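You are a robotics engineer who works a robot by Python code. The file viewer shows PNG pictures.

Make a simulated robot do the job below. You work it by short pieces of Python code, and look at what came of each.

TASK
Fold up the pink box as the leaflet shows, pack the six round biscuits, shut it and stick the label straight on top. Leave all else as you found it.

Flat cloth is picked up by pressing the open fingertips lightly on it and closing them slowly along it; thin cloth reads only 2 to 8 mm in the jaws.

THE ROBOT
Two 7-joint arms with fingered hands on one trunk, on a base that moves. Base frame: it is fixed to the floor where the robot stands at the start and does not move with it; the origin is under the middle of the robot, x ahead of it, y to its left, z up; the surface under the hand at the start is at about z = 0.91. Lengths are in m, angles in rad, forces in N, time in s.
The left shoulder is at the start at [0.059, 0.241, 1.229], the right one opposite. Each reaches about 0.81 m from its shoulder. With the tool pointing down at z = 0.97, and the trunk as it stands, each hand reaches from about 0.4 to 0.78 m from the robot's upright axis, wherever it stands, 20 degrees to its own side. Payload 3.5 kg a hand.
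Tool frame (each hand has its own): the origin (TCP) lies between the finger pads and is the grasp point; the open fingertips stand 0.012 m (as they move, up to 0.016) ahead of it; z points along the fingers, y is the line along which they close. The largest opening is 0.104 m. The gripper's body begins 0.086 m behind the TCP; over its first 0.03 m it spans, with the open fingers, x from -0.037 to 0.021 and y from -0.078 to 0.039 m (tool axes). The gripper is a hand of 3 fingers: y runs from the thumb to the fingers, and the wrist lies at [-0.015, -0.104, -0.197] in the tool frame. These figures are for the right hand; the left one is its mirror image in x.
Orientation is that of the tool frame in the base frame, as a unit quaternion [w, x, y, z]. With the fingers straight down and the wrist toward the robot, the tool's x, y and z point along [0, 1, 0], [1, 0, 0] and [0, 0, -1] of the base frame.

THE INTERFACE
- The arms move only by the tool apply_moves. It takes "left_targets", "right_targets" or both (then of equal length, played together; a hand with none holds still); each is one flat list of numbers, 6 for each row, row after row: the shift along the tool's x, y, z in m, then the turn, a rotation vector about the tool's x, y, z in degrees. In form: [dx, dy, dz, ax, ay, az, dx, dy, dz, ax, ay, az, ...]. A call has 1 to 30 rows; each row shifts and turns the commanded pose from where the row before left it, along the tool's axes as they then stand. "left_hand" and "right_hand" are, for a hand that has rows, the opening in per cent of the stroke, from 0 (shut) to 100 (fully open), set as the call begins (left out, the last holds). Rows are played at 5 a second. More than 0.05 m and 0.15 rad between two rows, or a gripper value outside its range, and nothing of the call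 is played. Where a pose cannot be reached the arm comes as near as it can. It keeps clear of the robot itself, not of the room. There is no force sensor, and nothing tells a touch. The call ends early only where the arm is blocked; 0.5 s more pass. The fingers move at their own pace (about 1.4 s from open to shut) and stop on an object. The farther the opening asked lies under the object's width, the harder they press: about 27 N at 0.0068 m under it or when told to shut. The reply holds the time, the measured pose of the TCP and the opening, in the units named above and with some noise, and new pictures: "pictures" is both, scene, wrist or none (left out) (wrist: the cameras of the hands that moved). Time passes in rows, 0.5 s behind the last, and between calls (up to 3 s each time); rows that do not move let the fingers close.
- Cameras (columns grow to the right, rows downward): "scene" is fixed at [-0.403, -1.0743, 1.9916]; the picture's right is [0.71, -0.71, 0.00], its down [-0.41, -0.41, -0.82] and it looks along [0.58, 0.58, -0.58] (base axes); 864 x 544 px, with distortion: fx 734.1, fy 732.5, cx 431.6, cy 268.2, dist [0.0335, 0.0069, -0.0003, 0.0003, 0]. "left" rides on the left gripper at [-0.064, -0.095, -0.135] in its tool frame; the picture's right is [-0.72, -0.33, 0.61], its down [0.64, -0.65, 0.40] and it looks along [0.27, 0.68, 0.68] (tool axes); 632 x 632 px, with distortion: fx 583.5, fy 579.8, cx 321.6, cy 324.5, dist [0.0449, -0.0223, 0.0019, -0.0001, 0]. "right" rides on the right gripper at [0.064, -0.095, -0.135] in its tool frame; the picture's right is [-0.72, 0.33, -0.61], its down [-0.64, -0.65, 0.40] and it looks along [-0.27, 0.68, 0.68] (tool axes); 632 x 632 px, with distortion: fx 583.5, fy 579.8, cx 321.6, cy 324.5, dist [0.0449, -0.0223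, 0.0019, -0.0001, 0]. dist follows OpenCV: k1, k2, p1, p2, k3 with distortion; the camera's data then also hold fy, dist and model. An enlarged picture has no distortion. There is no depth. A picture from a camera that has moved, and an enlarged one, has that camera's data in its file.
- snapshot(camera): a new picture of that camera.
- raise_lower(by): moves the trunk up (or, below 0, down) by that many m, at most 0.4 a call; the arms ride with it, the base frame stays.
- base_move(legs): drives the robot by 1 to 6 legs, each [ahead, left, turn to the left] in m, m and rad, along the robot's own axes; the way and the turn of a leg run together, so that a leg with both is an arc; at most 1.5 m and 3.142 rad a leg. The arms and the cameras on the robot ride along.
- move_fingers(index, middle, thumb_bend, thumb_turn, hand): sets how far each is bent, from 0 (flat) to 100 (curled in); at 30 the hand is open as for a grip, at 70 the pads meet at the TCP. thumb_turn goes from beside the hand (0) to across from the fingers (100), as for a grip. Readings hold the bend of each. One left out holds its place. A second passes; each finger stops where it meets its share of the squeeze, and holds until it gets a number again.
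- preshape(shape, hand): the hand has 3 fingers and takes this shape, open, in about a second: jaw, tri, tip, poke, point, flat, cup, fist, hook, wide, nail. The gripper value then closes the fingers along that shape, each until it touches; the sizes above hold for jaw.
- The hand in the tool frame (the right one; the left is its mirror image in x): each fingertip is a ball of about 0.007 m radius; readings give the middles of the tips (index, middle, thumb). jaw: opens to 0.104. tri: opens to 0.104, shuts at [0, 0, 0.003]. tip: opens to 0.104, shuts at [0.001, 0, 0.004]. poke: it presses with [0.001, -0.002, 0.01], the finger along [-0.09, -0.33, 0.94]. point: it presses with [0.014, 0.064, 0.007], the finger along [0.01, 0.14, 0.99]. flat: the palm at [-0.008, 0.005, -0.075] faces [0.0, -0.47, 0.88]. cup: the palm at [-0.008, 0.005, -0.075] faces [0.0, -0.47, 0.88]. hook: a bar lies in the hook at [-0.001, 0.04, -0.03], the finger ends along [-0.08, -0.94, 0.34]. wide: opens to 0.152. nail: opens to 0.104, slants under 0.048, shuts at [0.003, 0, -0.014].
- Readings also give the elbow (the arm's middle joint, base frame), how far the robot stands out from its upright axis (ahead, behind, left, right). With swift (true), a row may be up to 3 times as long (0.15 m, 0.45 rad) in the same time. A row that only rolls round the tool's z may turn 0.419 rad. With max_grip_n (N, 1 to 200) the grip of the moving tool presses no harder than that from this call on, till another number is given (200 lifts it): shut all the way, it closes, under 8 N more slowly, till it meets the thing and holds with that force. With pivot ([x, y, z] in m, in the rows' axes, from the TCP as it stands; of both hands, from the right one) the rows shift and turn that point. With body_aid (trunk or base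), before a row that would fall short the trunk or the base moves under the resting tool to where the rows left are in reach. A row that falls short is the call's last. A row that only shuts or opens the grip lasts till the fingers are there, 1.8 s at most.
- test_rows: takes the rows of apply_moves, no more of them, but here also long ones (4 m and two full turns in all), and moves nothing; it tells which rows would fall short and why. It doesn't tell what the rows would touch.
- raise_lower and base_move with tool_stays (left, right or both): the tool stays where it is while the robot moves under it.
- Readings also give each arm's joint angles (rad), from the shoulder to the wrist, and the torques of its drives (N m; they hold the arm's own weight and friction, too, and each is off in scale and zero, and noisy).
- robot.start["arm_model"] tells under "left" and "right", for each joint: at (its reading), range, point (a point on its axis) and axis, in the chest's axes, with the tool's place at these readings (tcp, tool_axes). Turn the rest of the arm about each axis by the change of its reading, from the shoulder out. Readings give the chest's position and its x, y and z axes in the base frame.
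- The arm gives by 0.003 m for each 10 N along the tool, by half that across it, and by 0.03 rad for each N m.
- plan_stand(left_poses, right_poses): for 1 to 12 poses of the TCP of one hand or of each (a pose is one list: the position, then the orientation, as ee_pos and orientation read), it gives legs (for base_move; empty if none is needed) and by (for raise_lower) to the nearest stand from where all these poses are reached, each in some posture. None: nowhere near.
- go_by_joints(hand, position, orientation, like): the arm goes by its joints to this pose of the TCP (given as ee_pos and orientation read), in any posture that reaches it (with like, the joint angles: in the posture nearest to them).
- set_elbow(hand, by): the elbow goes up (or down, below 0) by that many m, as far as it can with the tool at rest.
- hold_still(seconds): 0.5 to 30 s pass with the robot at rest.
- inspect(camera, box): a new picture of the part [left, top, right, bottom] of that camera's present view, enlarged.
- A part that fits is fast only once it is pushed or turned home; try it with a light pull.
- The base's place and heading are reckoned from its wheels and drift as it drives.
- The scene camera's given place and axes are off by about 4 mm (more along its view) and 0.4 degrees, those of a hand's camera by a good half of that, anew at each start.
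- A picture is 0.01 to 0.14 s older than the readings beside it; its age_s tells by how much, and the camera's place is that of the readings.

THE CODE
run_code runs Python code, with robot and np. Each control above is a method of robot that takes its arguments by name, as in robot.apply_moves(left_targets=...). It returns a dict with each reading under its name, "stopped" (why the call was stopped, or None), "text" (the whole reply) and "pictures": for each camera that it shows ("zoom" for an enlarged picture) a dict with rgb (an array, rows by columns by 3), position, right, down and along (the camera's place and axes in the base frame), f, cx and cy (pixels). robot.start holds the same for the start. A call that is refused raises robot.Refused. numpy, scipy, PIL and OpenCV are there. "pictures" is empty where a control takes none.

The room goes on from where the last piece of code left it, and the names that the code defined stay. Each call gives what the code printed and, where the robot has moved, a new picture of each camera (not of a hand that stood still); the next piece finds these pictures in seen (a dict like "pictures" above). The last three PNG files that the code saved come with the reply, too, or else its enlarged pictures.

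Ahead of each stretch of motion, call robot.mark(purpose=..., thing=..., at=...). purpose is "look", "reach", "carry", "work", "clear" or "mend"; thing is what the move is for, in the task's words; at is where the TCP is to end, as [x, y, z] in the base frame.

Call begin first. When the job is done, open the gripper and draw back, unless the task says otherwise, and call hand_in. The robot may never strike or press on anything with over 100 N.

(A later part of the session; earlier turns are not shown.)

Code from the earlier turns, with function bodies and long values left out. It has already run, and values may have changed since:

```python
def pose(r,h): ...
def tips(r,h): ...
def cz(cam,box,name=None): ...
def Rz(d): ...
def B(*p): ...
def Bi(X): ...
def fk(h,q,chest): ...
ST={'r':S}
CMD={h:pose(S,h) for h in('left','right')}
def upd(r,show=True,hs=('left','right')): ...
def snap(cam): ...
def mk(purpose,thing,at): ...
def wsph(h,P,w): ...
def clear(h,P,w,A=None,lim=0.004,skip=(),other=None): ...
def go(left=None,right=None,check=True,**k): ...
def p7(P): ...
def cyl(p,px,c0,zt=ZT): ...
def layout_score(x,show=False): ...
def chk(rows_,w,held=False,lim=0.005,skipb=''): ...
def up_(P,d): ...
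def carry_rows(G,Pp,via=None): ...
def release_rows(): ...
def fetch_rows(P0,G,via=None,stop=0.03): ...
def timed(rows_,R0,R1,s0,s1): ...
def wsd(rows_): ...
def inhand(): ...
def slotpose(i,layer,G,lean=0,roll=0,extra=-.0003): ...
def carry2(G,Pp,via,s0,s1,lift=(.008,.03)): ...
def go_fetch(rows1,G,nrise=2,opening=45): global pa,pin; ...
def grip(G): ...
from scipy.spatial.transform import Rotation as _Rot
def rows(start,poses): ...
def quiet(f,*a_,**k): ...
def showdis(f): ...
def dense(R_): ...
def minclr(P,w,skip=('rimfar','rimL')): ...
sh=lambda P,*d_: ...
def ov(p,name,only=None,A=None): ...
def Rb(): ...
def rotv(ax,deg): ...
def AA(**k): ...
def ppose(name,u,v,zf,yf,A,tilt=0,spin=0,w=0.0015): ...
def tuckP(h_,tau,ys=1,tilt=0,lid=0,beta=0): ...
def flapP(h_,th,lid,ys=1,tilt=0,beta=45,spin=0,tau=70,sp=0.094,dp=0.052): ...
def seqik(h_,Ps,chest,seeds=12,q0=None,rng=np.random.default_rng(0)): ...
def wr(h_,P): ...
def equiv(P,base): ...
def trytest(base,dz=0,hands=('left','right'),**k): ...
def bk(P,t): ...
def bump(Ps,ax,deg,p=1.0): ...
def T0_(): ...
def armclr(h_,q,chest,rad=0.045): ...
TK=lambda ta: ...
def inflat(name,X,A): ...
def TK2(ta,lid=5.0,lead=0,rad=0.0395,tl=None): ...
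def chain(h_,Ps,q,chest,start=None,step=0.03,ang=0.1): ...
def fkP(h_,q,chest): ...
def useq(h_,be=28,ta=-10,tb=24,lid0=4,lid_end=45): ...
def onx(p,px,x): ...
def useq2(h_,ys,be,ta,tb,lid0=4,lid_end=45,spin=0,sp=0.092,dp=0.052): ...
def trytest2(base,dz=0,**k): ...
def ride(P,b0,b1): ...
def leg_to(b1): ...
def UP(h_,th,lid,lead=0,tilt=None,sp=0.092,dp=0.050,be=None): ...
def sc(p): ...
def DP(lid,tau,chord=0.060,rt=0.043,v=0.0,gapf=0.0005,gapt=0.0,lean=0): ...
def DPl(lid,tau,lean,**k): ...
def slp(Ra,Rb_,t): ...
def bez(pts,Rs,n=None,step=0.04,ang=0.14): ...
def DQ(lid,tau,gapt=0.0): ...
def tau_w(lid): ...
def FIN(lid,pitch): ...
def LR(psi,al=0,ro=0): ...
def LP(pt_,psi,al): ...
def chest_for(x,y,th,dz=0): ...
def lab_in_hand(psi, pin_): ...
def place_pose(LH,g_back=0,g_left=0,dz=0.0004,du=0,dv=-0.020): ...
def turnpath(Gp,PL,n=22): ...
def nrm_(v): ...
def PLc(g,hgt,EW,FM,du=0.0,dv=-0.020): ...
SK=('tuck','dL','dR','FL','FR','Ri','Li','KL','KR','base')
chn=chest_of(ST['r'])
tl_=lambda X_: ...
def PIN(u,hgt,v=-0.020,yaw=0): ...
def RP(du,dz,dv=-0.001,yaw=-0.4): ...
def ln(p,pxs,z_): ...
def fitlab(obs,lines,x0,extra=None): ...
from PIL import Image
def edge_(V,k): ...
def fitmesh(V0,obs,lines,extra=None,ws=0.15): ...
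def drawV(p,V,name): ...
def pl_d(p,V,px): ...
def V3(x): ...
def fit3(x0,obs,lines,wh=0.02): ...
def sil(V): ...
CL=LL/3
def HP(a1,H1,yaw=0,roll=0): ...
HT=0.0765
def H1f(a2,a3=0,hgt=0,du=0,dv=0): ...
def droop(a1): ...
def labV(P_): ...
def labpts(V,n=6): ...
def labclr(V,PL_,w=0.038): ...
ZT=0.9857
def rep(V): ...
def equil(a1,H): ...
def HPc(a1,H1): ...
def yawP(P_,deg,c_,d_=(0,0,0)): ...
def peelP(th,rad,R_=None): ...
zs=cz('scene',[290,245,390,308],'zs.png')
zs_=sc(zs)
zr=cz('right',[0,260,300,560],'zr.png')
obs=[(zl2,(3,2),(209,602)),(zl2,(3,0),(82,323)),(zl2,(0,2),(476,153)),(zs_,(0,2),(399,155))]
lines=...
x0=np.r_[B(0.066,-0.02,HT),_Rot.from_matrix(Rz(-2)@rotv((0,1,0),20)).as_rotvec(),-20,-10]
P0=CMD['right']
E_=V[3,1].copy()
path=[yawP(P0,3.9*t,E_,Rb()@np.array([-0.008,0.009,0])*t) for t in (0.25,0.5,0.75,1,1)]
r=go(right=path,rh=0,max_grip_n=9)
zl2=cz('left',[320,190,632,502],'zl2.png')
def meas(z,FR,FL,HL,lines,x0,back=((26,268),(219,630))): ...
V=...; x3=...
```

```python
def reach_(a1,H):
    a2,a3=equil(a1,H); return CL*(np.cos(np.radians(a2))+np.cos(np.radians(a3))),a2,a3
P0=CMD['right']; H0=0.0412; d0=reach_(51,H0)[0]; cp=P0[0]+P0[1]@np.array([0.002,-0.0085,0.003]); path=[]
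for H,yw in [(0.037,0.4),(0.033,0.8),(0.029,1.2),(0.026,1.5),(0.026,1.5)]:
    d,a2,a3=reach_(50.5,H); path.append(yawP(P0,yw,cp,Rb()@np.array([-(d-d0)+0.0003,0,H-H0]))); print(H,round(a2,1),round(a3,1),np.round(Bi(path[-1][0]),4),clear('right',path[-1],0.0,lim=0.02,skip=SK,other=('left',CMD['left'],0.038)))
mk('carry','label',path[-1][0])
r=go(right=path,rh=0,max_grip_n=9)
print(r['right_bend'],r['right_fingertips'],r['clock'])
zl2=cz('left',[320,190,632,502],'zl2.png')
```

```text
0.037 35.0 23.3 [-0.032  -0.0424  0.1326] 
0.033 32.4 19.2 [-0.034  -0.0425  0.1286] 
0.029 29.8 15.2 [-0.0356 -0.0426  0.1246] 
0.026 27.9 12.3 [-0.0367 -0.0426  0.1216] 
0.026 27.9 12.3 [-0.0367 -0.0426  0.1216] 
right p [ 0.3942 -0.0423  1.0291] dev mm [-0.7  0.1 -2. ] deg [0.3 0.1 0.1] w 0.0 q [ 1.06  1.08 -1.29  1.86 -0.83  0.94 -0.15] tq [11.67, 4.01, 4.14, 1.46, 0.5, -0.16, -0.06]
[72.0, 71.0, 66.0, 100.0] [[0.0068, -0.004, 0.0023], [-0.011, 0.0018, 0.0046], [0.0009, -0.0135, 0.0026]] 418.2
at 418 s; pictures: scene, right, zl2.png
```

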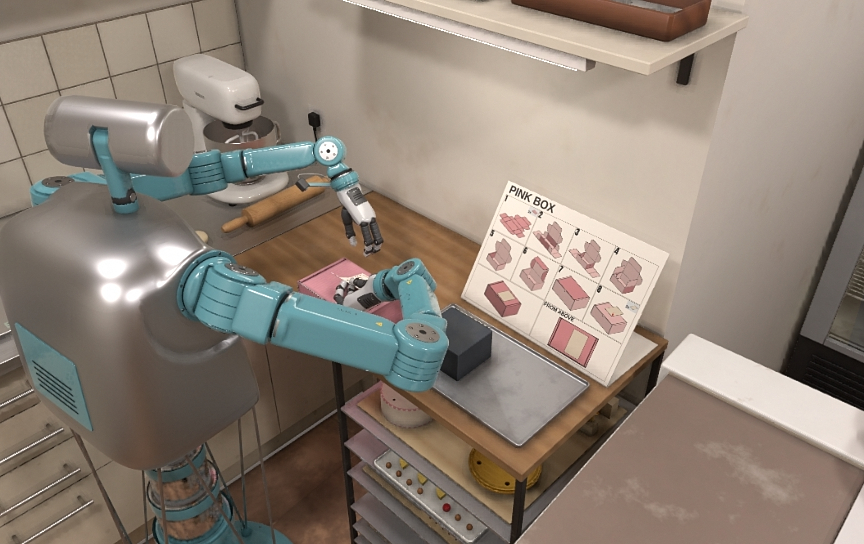

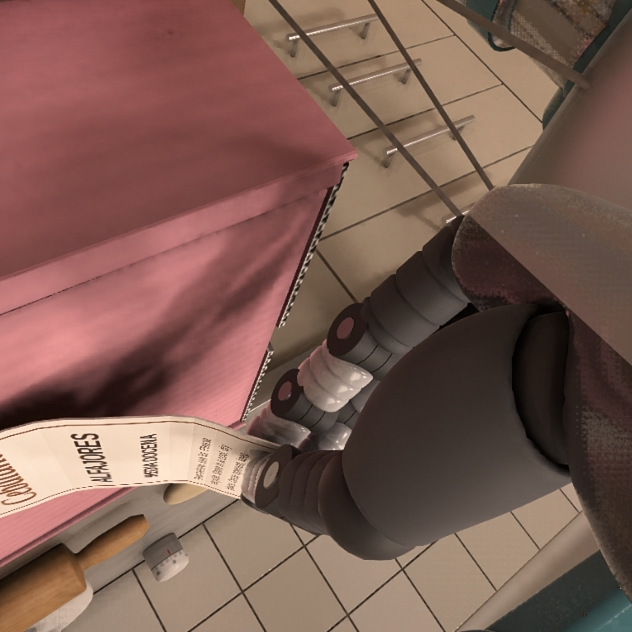

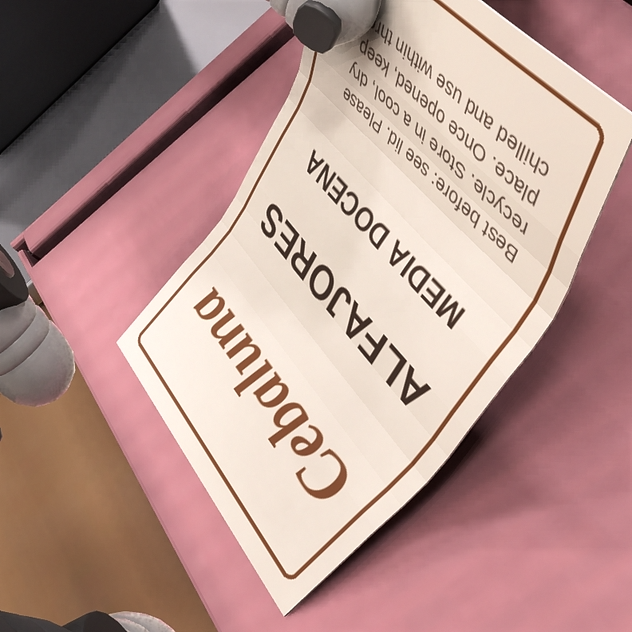

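```python
x3,V=meas(zl2,(117,343),(285,616),None,[('F',(600,87)),('F',(485,2)),('L',(600,207)),('L',(625,150)),('L',(490,401)),('L',(350,548)),('R',(160,289)),('R',(255,155))],x3)
```

```text
L back ([[0.0668, -0.0924], [0.0674, 0.0159]], np.float64(-0.3))
free ([[0.0557, -0.054], [0.0543, 0.0217]], np.float64(1.1))
res [ 0.  -0.1  0.  -0.   0.  -0.   0.  -0.  -0.3  0.2  0.3 -0.3  0.  -0.  -0.  -0.1] hinges [ -9.1 -28.9]
free R [ 0.0558 -0.0541  0.0001] free L [0.0542 0.0218 0.0008] H1 [-0.017  -0.0179  0.0252] yaw 1.2 roll 0.6 pitches [52.4, 23.5, 14.4]
at 418 s; pictures: none, as the robot has not moved
```

```python
P0=CMD['right']; H0=0.0252; d0=reach_(51,H0)[0]; cp=P0[0]+P0[1]@np.array([0.002,-0.0085,0.003]); path=[]
for H,yw in [(0.0252,-0.8),(0.0245,-1.4),(0.022,-1.4),(0.019,-1.4),(0.0165,-1.4),(0.0165,-1.4)]:
    d,a2,a3=reach_(51,H); path.append(yawP(P0,yw,cp,Rb()@np.array([-(d-d0),0,H-H0]))); print(H,round(a2,1),round(a3,1),np.round(Bi(path[-1][0]),4),clear('right',path[-1],0.0,lim=0.02,skip=SK,other=('left',CMD['left'],0.038)))
mk('carry','label',path[-1][0])
r=go(right=path,rh=0,max_grip_n=9)
print(r['right_bend'],r['right_fingertips'],r['clock'])
zl2=cz('left',[320,190,632,502],'zl2.png')
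```

```text
0.0252 27.5 11.4 [-0.0367 -0.0425  0.1216] 
0.0245 27.1 10.8 [-0.0369 -0.0424  0.1209] 
0.022 25.5 8.4 [-0.0376 -0.0424  0.1184] 
0.019 23.7 5.5 [-0.0384 -0.0424  0.1154] F/iPIP 17; lid/iPIP 19
0.0165 22.1 3.2 [-0.0389 -0.0424  0.1129] F/iPIP 15; lid/iPIP 16; Rs/iPIP 20
0.0165 22.1 3.2 [-0.0389 -0.0424  0.1129] F/iPIP 15; lid/iPIP 16; Rs/iPIP 20
right p [ 0.3919 -0.0432  1.0218] dev mm [-0.8 -1.  -0.6] deg [ 0.3 -0.   0.2] w 0.0 q [ 1.03  1.09 -1.3   1.87 -0.84  0.9  -0.15] tq [11.3, 4.24, 4.28, 1.26, 0.57, -0.17, -0.08]
[72.0, 71.0, 66.0, 100.0] [[0.0056, -0.0037, 0.0025], [-0.011, 0.0018, 0.0046], [0.0009, -0.0135, 0.0026]] 419.7
at 420 s; pictures: scene, right, zl2.png
```

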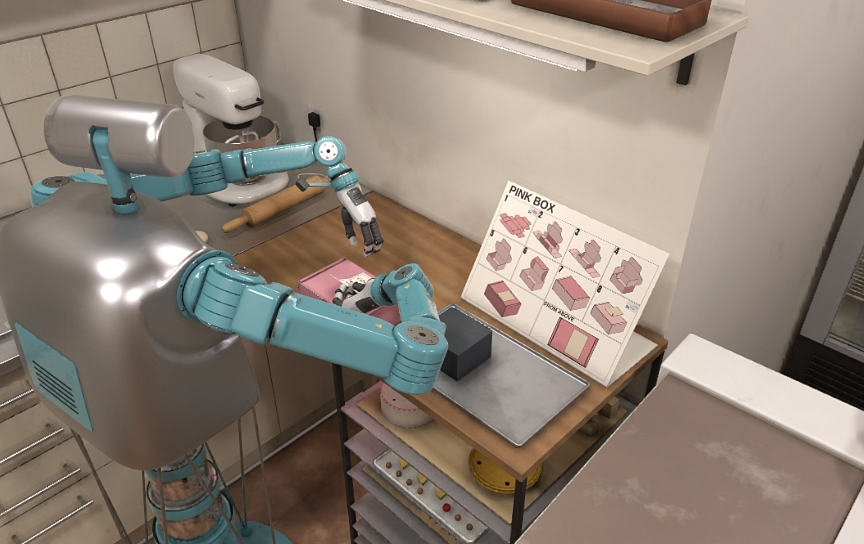

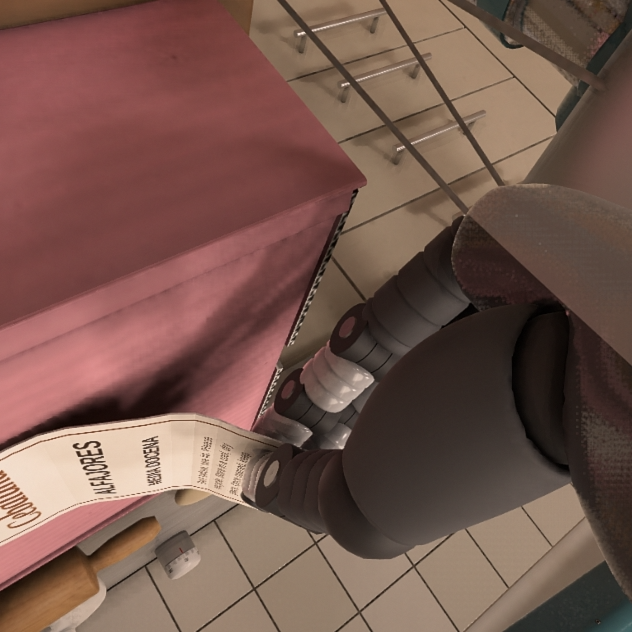

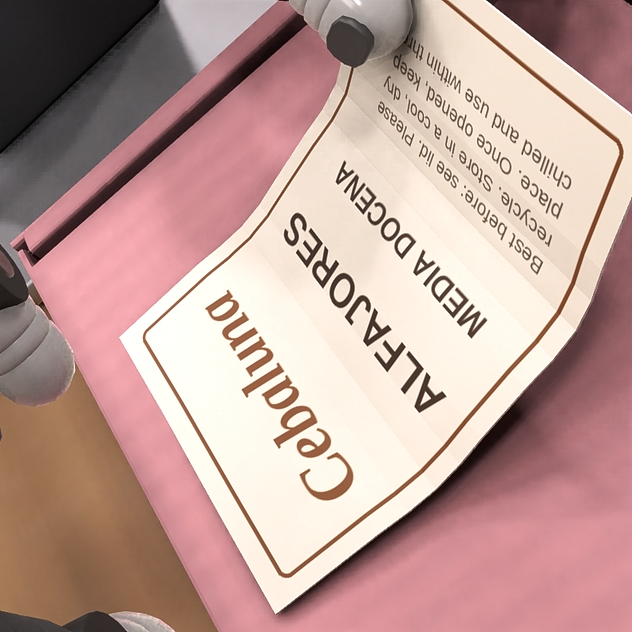

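```python
x3,V=meas(zl2,(120,338),(277,614),None,[('F',(600,88)),('F',(482,2)),('L',(600,280)),('L',(622,230)),('L',(510,409)),('L',(350,556)),('R',(180,283)),('R',(285,165))],x3)
PP=PIN(0.040,0.0,v=-0.018); print(clear('right',CMD['right'],0.0,lim=0.02,skip=SK,other=('left',PP,0.038)),labclr(V,PP))
n,X,r_=wsph('left',PP,0.038); Xb=Bi(X)-[0,0,HT]
for i in np.argsort(Xb[:,2]-r_)[:8]: print(n[i],np.round(Xb[i],4),r_[i])
print(tips(ST['r'],'left'),ST['r']['left_fingertips'],ST['r']['left_joint torques'])
```

```text
L back ([[0.0669, -0.0924], [0.0675, 0.0159]], np.float64(-0.3))
free ([[0.0546, -0.0546], [0.0556, 0.0205]], np.float64(-0.7))
res [-0.1 -0.2  0.   0.1  0.   0.   0.3 -0.3 -0.2  0.2 -0.  -0.1 -0.1  0.1 -0.  -0.1] hinges [-19.8 -31.3]
free R [ 0.0546 -0.0542  0.0006] free L [0.0545 0.0218 0.0035] H1 [-0.019  -0.0169  0.0179] yaw 0.1 roll 2.2 pitches [53.3, 22.0, 2.3]
F/iPIP 15; lid/iPIP 16; Rs/iPIP 20 -2
itip [ 0.034  -0.044   0.0063] 0.007
mtip [ 0.051  -0.044   0.0071] 0.007
ttip [0.04   0.009  0.0073] 0.007
itip [ 0.0338 -0.0462  0.0108] 0.0073750000000000005
mtip [ 0.0513 -0.0466  0.0113] 0.0075
ttip [0.04   0.0111 0.0126] 0.0075
itip [ 0.0335 -0.0485  0.0153] 0.00775
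mtip [ 0.0515 -0.0492  0.0156] 0.008
[[ 0.4811 -0.0061  1.0587]
 [ 0.499  -0.0059  1.0582]
 [ 0.4887  0.0464  1.0595]] [[-0.0066, 0.0258, 0.004], [0.0112, 0.0254, 0.0045], [0.0002, -0.0268, 0.0034]] [16.41, -0.71, 4.66, 2.37, 0.45, 0.31, 0.08]
at 420 s; pictures: none, as the robot has not moved
```

```python
za=cz('left',[425,425,545,545],'za.png'); zb=cz('left',[355,290,475,410],'zb.png'); zs=cz('scene',[325,258,375,290],'zs.png')
```

```text
at 420 s; pictures: za.png, zb.png, zs.png
```

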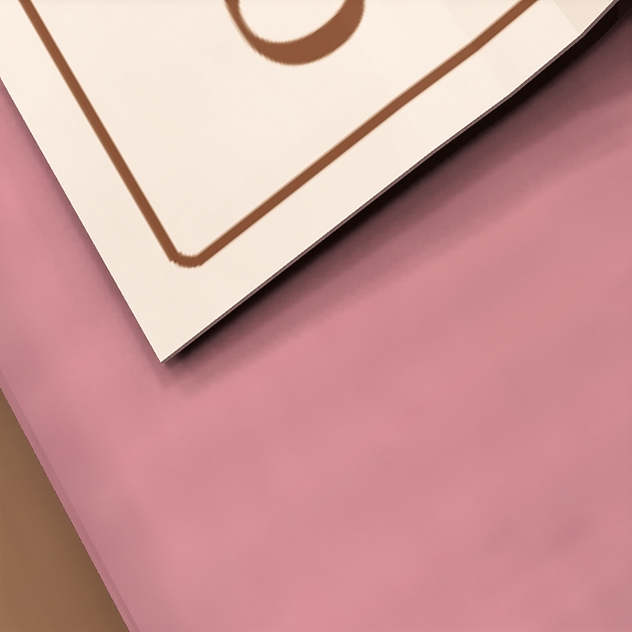

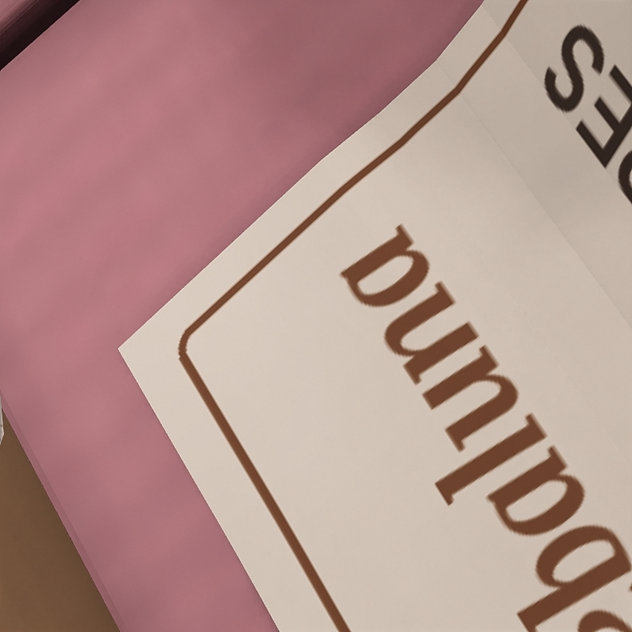

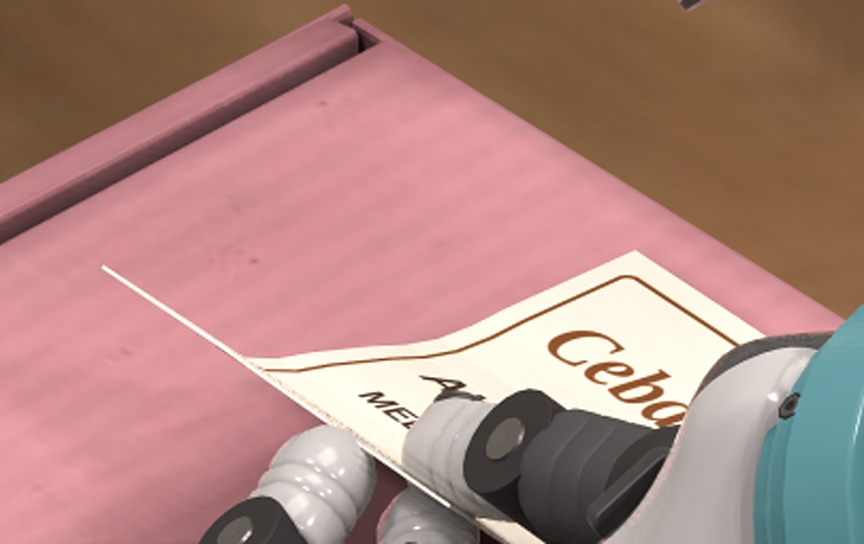

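```python
P0=CMD['right']; cR=B(0.03,-0.054,HT)
def rotP(P_,ax,deg,c_,d_=(0,0,0)):
    Rc=Rb()@rotv(ax,deg)@Rb().T; return (c_+Rc@(P_[0]-c_)+np.array(d_),Rc@P_[1])
Rp=[rotP(P0,(1,0,0),-1.7*t,cR,(0,0,-0.001*t)) for t in (0.25,0.5,0.75,1,1,1)]
PS=PIN(0.038,0.011,v=-0.018)
Lp=bez([CMD['left'][0],PS[0]+[0.004,0.004,0.035],PS[0]],[CMD['left'][1],PS[1]],n=6)
for a_,b_ in zip(Lp,Rp): print(np.round(Bi(a_[0]),3),labclr(V,a_),clear('right',b_,0.0,lim=0.012,skip=SK,other=('left',a_,0.038)))
mk('reach','label',PS[0])
r=go(left=Lp,right=Rp,lh=36,rh=0,max_grip_n=9)
zl2=cz('left',[232,100,632,500],'zl2.png'); zs=cz('scene',[320,250,380,288],'zs.png')
```

```text
[0.053 0.01  0.146] 56 
[0.049 0.002 0.139] 49 
[ 0.045 -0.006  0.13 ] 40 
[ 0.042 -0.012  0.12 ] 30 
[ 0.04  -0.016  0.109] 19 
[ 0.038 -0.018  0.098] 8 
left p [ 0.4686 -0.0181  1.005 ] dev mm [-1.1  0.1 -2.3] deg [ 0.2 -0.  -0. ] w 0.0383 q [ 1.41 -0.04 -1.4   0.93  1.75 -1.12 -0.86] tq [15.27, -1.54, 5.17, 1.8, 0.39, 0.32, 0.08]
right p [ 0.393  -0.0415  1.0199] dev mm [ 0.3 -0.4 -1.1] deg [0.1 0.1 0.2] w 0.0 q [ 1.06  1.08 -1.31  1.88 -0.88  0.91 -0.1 ] tq [11.58, 4.92, 4.4, 1.81, 0.54, -0.24, -0.04]
at 421 s; pictures: scene, left, zl2.png, zs.png
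```

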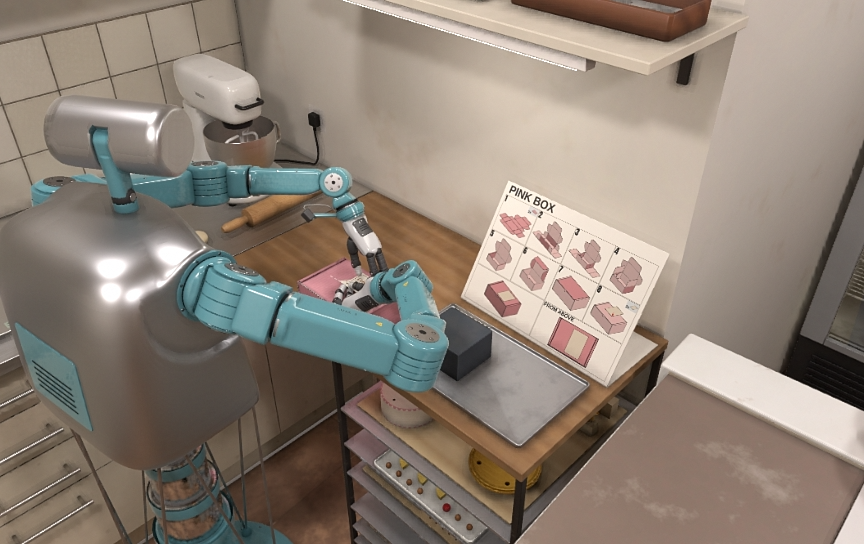

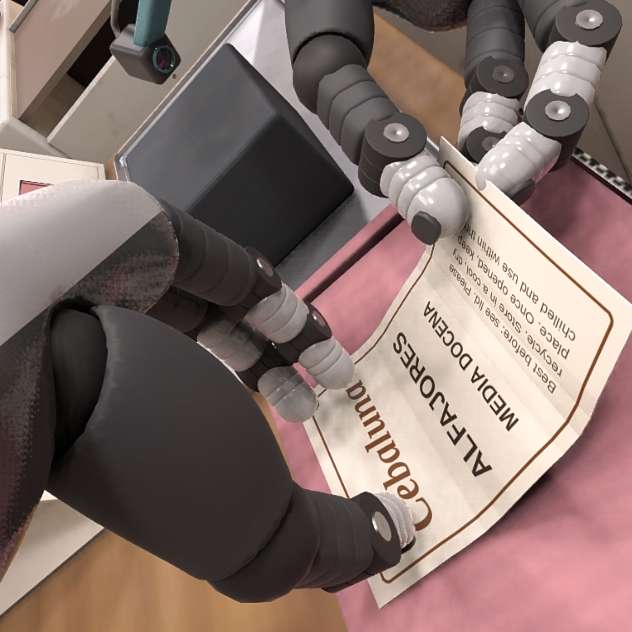

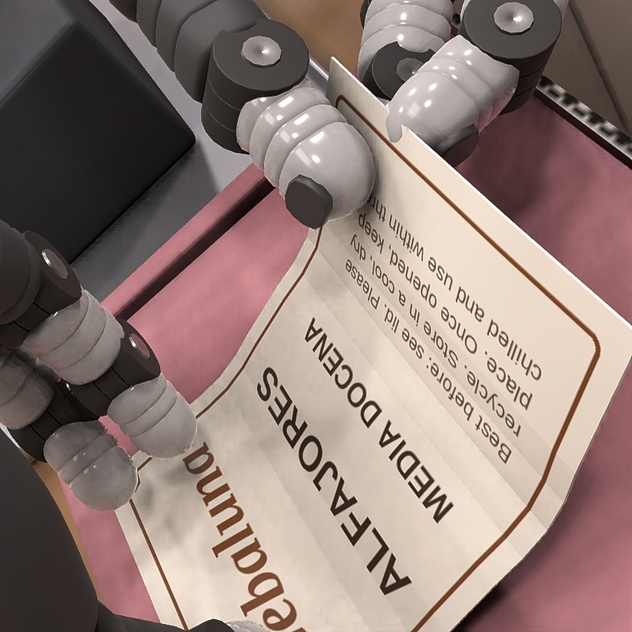

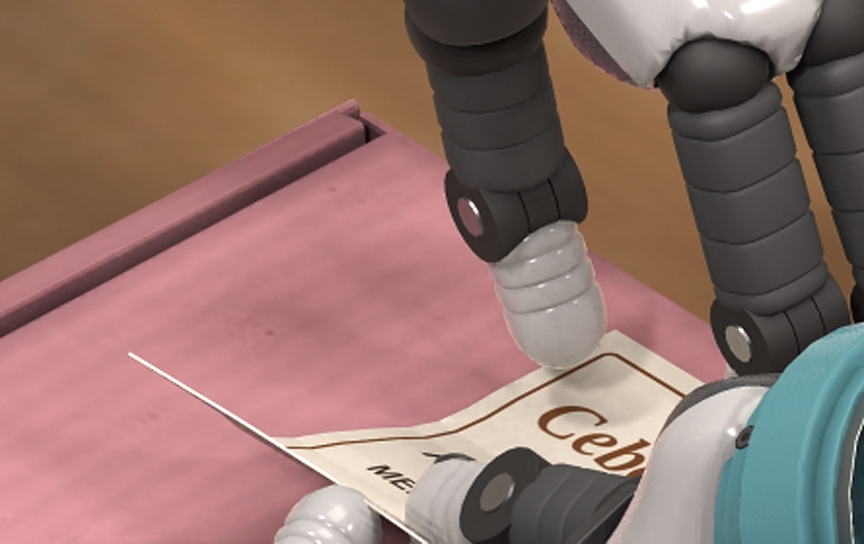

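```python
za=cz('left',[250,372,510,632],'za.png')
```

```text
at 421 s; pictures: za.png
```

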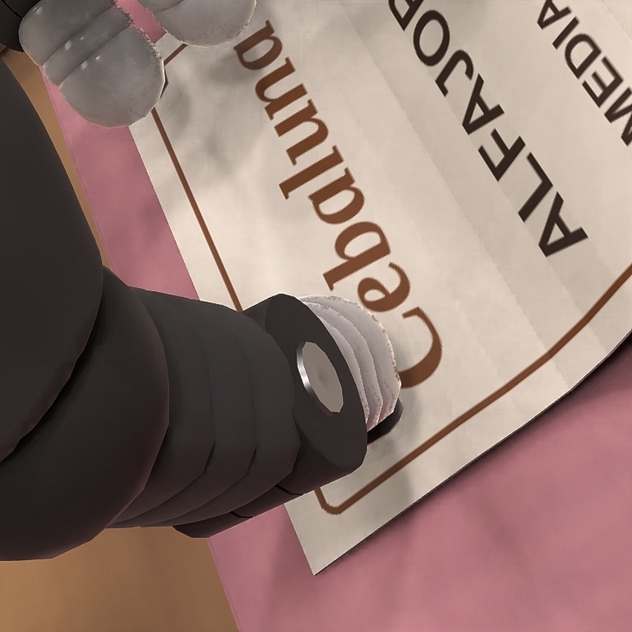

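```python
print('back',ln(za,[(42,72),(240,630)],ZT)); print('free',ln(za,[(129,128),(315,576)],ZT+0.0005)); print('left',ln(za,[(315,576),(480,455)],ZT+0.0005))
print(Bi(tips(ST['r'],'left'))-[0,0,HT])
```

```text
back ([[0.0681, -0.0675], [0.0686, 0.0213]], np.float64(-0.3))
free ([[0.0569, -0.0469], [0.0562, 0.0212]], np.float64(0.6))
left ([[0.0562, 0.0212], [0.0312, 0.0206]], np.float64(1.5))
[[ 0.0303 -0.0437  0.0149]
 [ 0.0481 -0.0433  0.0144]
 [ 0.0371  0.0089  0.0157]]
at 421 s; pictures: none, as the robot has not moved
```

```python
tq0=np.array(ST['r']['left_joint torques'])
PP=PIN(0.038,-0.0012,v=-0.018)
mk('work','label',PP[0])
r=go(left=[PIN(0.038,x,v=-0.018) for x in (0.006,0.003,0.001,-0.0012,-0.0012)],lh=36)
print(np.array(r['left_joint torques'])-tq0,Bi(tips(r,'left'))-[0,0,HT])
def Fest(h_,r,tq0):
    q=np.array(r[h_+'_joint angles']); t_,Rc_,pts_,ax_=fk(h_,q,chn); J=np.array([np.cross(ax_[i],t_-pts_[i]) for i in range(7)])
    return np.round(np.linalg.lstsq(J,-(np.array(r[h_+'_joint torques'])-tq0),rcond=None)[0],1)
print('force on hand',Fest('left',r,tq0))
za=cz('left',[250,372,510,632],'za.png')
```

```text
left p [ 0.4692 -0.0188  0.9974] dev mm [-0.5 -0.6  2.3] deg [ 0.1 -0.1 -0. ] w 0.0388 q [ 1.42 -0.05 -1.46  0.91  1.81 -1.08 -0.89] tq [12.99, -0.94, 3.08, 1.44, -0.01, 0.01, 0.07]
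[-2.28  0.6  -2.09 -0.36 -0.4  -0.31 -0.01] [[ 0.0309 -0.0444  0.0073]
 [ 0.0481 -0.0435  0.0072]
 [ 0.0377  0.0082  0.0081]]
force on hand [ 0.4 -0.5  5.2]
at 422 s; pictures: scene, left, za.png
```

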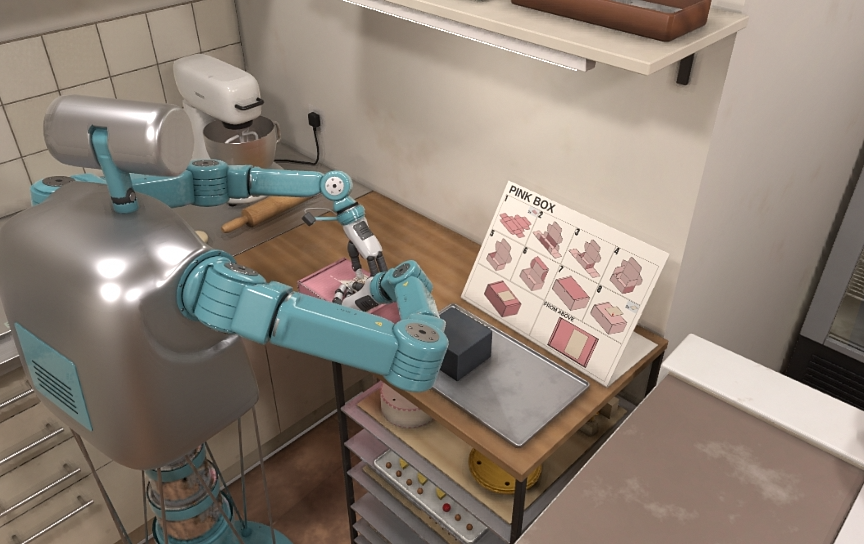

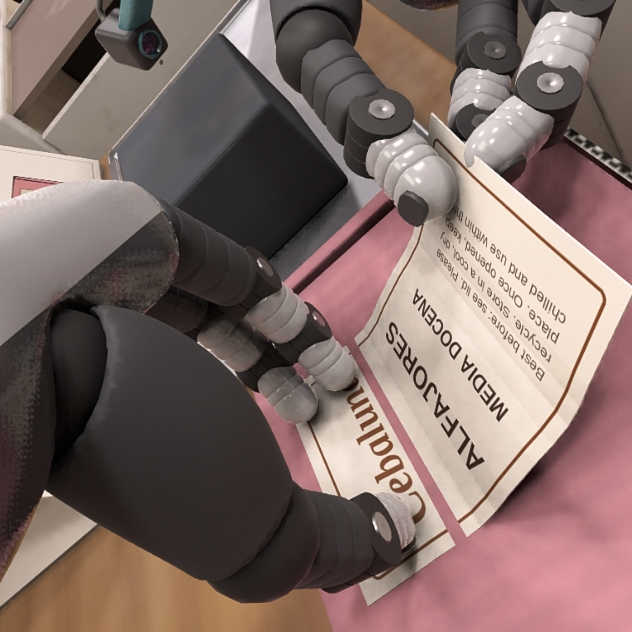

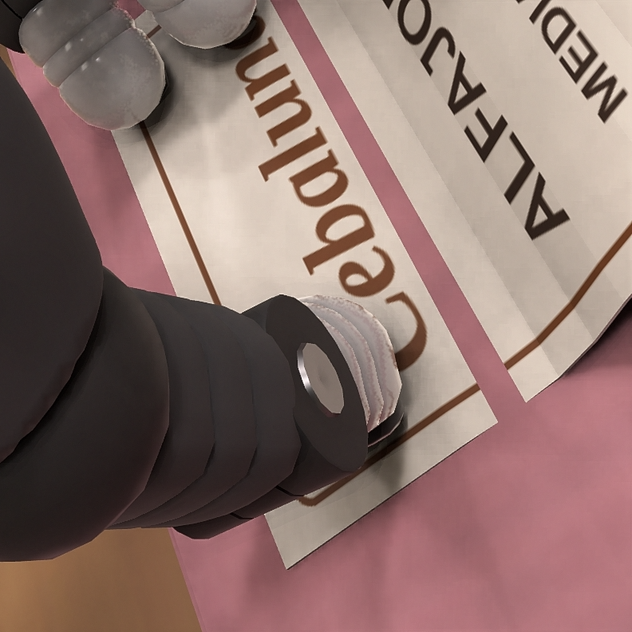

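```python
print(clear('right',CMD['right'],0.05,lim=0.0,skip=SK,other=('left',CMD['left'],0.038)))
r=go(left=[PIN(0.038,x,v=-0.018) for x in (-0.0025,-0.0035)],lh=36)
print('force on left',Fest('left',r,tq0),Bi(tips(r,'left'))-[0,0,HT])
mk('clear','label',CMD['right'][0])
r=robot.move_fingers(thumb_bend=48,hand='right'); upd(r,False)
print(r['right_bend'],r['right_fingertips'],r['right_joint torques'],r['clock'])
tqR0=np.array(r['right_joint torques']); tqL1=np.array(r['left_joint torques'])
za=cz('left',[300,40,632,372],'za.png'); zr=cz('right',[100,320,400,620],'zr.png'); zs=cz('scene',[320,255,380,293],'zs.png')
```

```text
left p [ 0.4688 -0.0192  0.9969] dev mm [-0.9 -1.   4.1] deg [-0.3 -0.1 -0.3] w 0.0372 q [ 1.42 -0.05 -1.46  0.91  1.81 -1.08 -0.9 ] tq [11.82, -0.97, 1.98, 0.54, -0.56, 0.08, -0.11]
force on left [-1.8  0.8  9.5] [[ 0.0308 -0.0443  0.007 ]
 [ 0.0476 -0.044   0.0069]
 [ 0.0374  0.0078  0.0073]]
[72.0, 71.0, 57.0, 100.0] [[0.0056, -0.0037, 0.0025], [-0.011, 0.0018, 0.0046], [-0.0021, -0.0372, 0.0026]] [11.93, 5.32, 4.29, 1.83, 0.53, -0.2, -0.02] 424.7
at 425 s; pictures: scene, right, za.png, zr.png, zs.png
```

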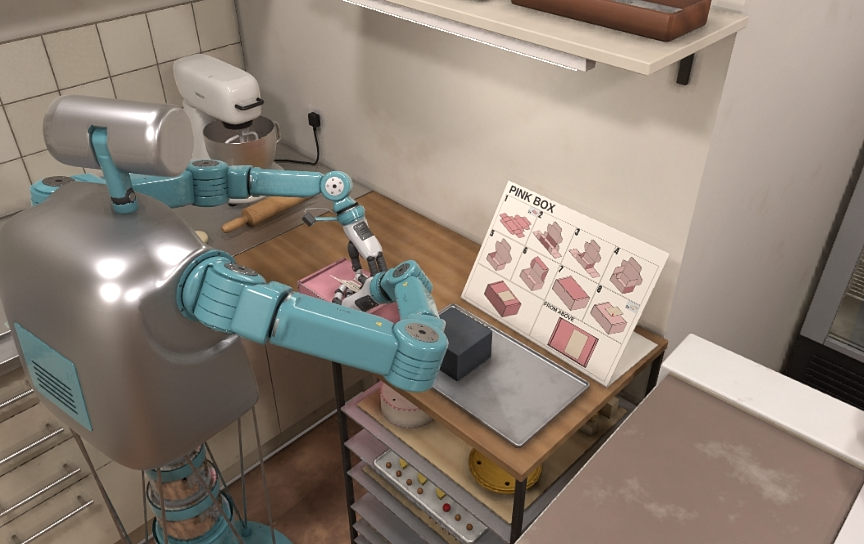

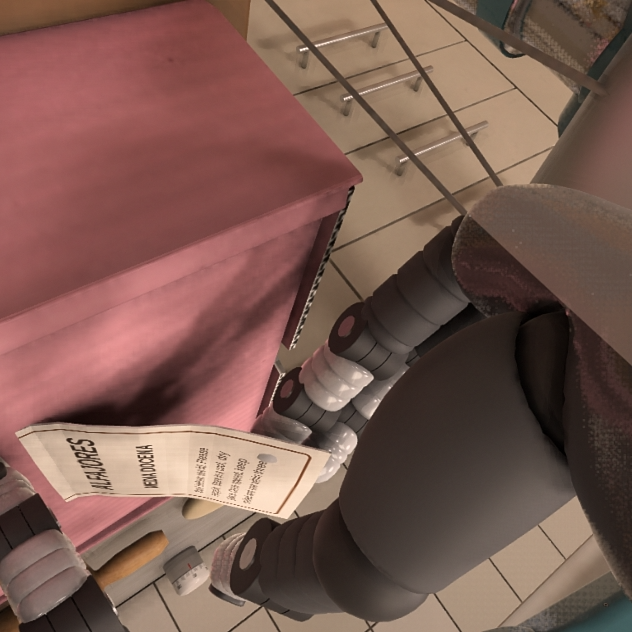

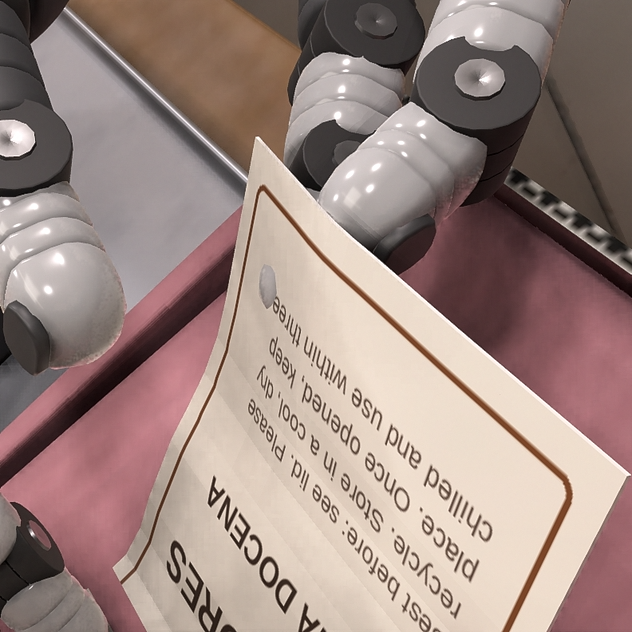

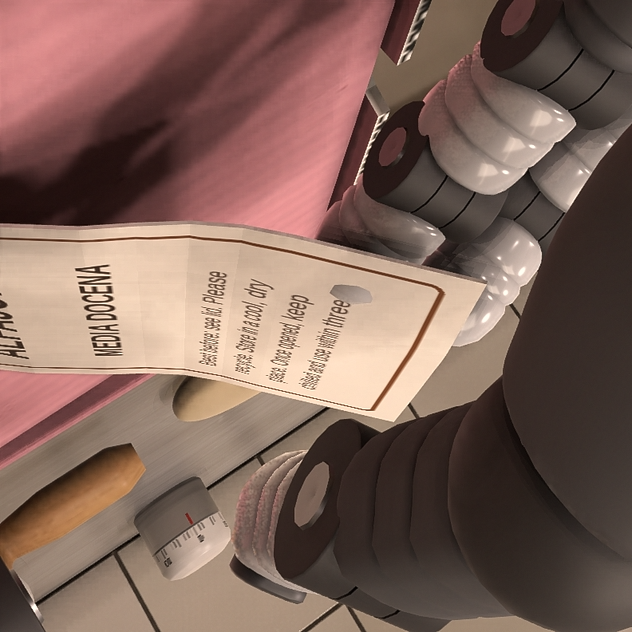

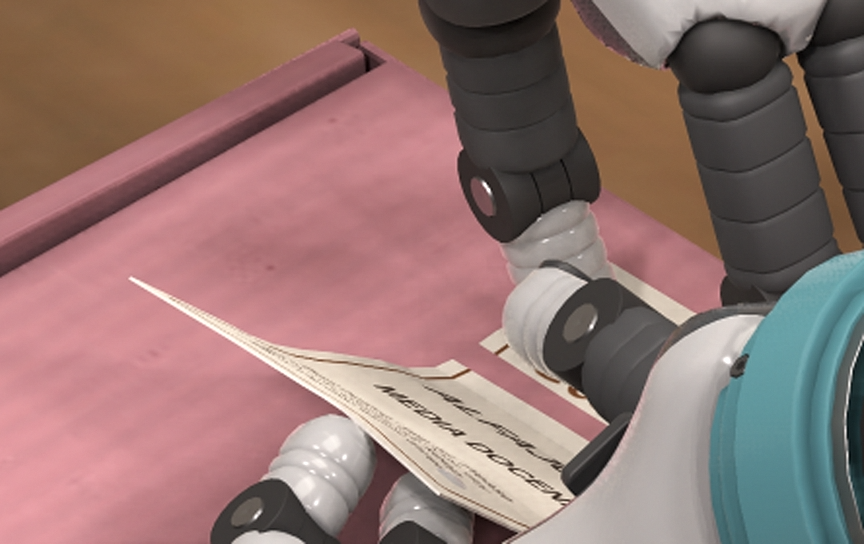

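```python
P0=CMD['right']
path=[sh(P0,-d,0,0) for d in (0.002,0.004,0.006,0.008,0.010)]
print(clear('right',path[-1],0.0,lim=0.02,skip=SK,other=('left',CMD['left'],0.038)))
mk('clear','label',path[-1][0])
r=go(right=path)
print(r['right_bend'],r['right_fingertips'],r['clock'])
print('force on right',Fest('right',r,tqR0),'left change',Fest('left',r,tqL1))
za=cz('left',[300,40,632,372],'za.png'); zr=cz('right',[100,320,400,620],'zr.png'); zs=cz('scene',[320,255,380,293],'zs.png')
```

```text
F/iDIP 16; lid/iDIP 17
right p [ 0.3836 -0.042   1.0216] dev mm [ 0.9 -0.9  0.6] deg [0.1 0.  0.1] w 0.0204 q [ 1.05  1.1  -1.32  1.92 -0.89  0.88 -0.09] tq [11.44, 4.43, 4.4, 1.86, 0.46, -0.25, -0.05]
[72.0, 71.0, 54.0, 100.0] [[0.0056, -0.0037, 0.0025], [-0.011, 0.0018, 0.0046], [-0.0021, -0.0372, 0.0026]] 426.2
force on right [-0.7 -2.5  1.3] left change [-1.5  0.6  1. ]
at 426 s; pictures: scene, right, left, za.png, zr.png, zs.png
```

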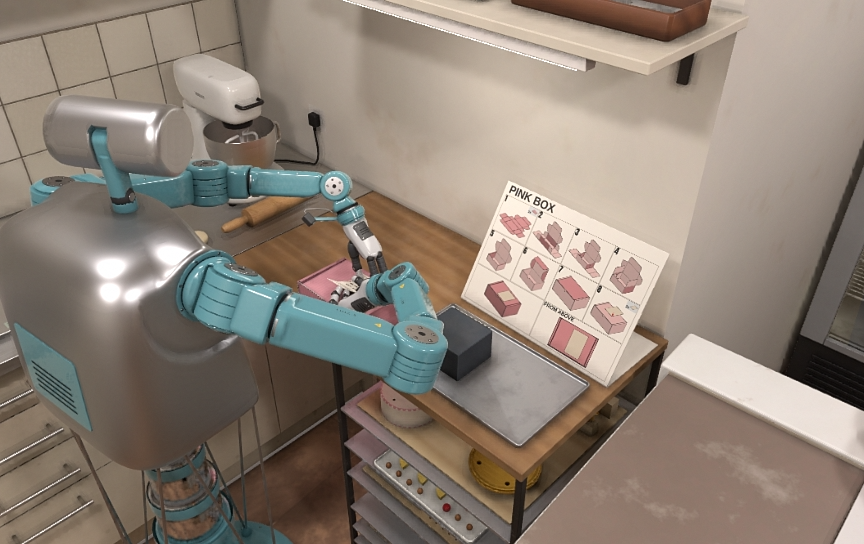

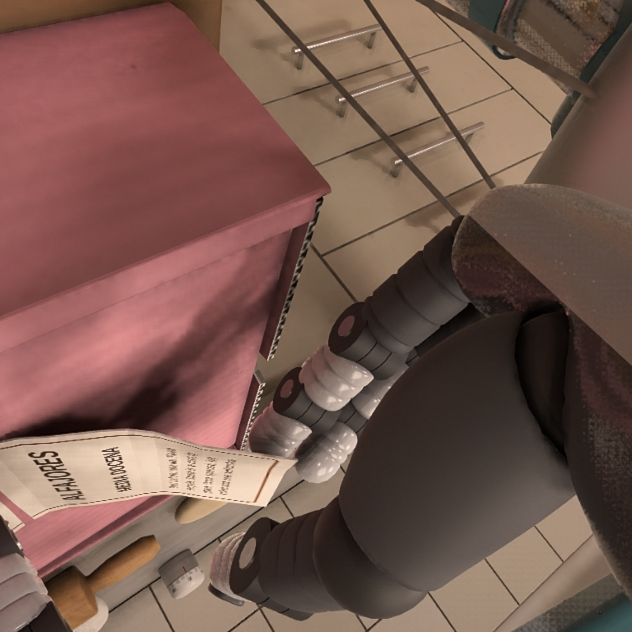

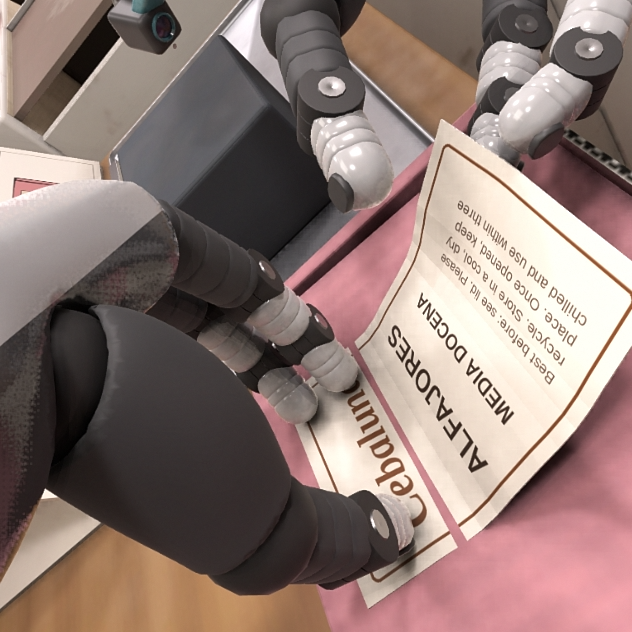

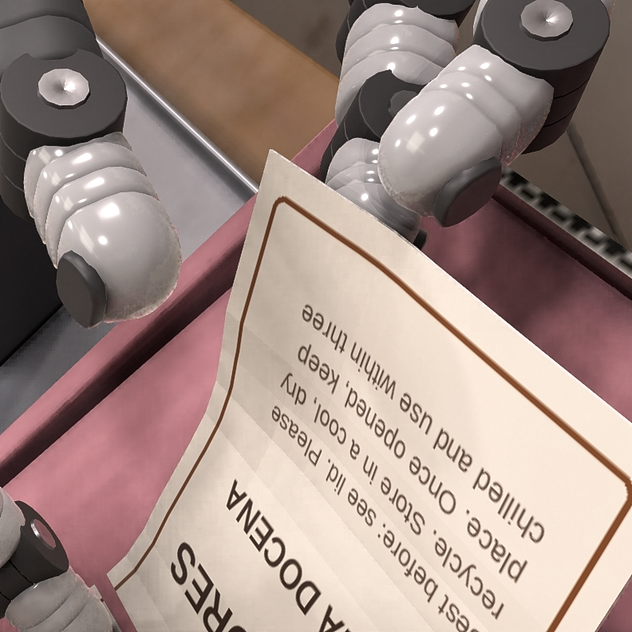

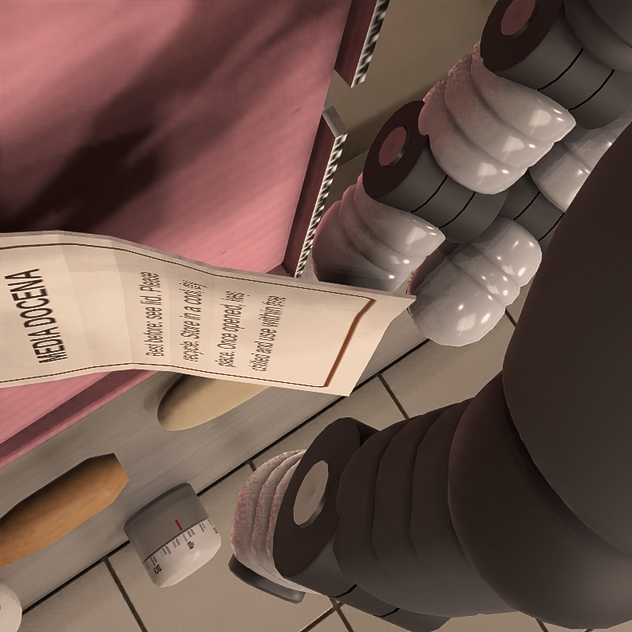

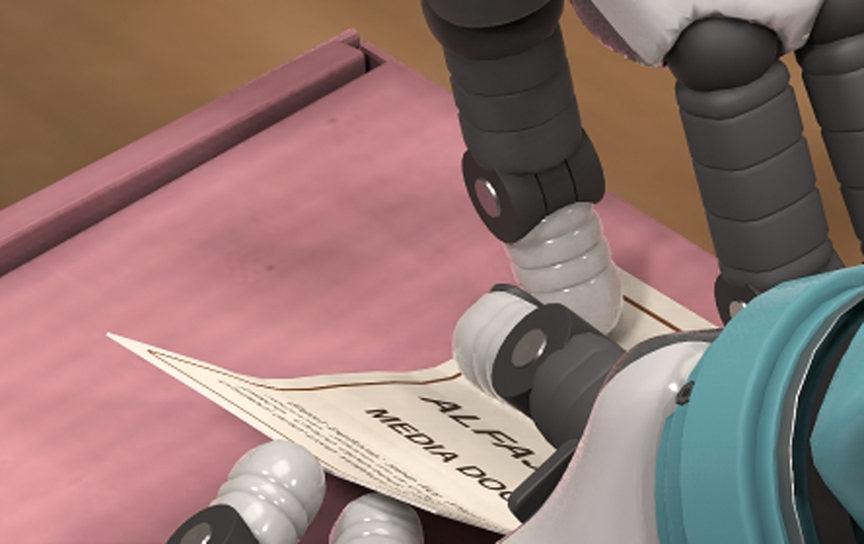

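```python
P0=CMD['right']
path=[sh(P0,-d,-dy,dz) for d,dy,dz in ((0.003,0,0),(0.007,0,0),(0.012,0,0.001),(0.018,0.002,0.003),(0.025,0.006,0.007))]
print([clear('right',P_,0.0,lim=0.02,skip=SK,other=('left',CMD['left'],0.038)) for P_ in path])
mk('clear','label',path[-1][0])
r=go(right=path)
print(r['right_bend'],r['right_fingertips'],r['clock'])
print('force on right',Fest('right',r,tqR0),'left change',Fest('left',r,tqL1))
pl=snap('left'); Image.fromarray(pl['rgb']).save('pl.png'); zs=cz('scene',[305,250,385,300],'zs.png')
```

```text
['F/iDIP 16; lid/iDIP 18', 'F/iDIP 17; lid/iDIP 18', 'F/iDIP 18', '', '']
right p [ 0.3564 -0.0475  1.0262] dev mm [-1.3 -0.4 -1.8] deg [0.1 0.  0.1] w 0.0209 q [ 1.03  1.18 -1.32  2.04 -0.9   0.84 -0.07] tq [10.01, 4.29, 4.11, 1.54, 0.56, -0.19, -0.13]
[72.0, 71.0, 53.0, 100.0] [[0.0056, -0.0037, 0.0025], [-0.011, 0.0018, 0.0046], [-0.0019, -0.0376, 0.0028]] 427.8
force on right [-0.7 -3.4  3.9] left change [ 2.1 -3.  -3.3]
at 428 s; pictures: scene, right, pl.png, zs.png
```

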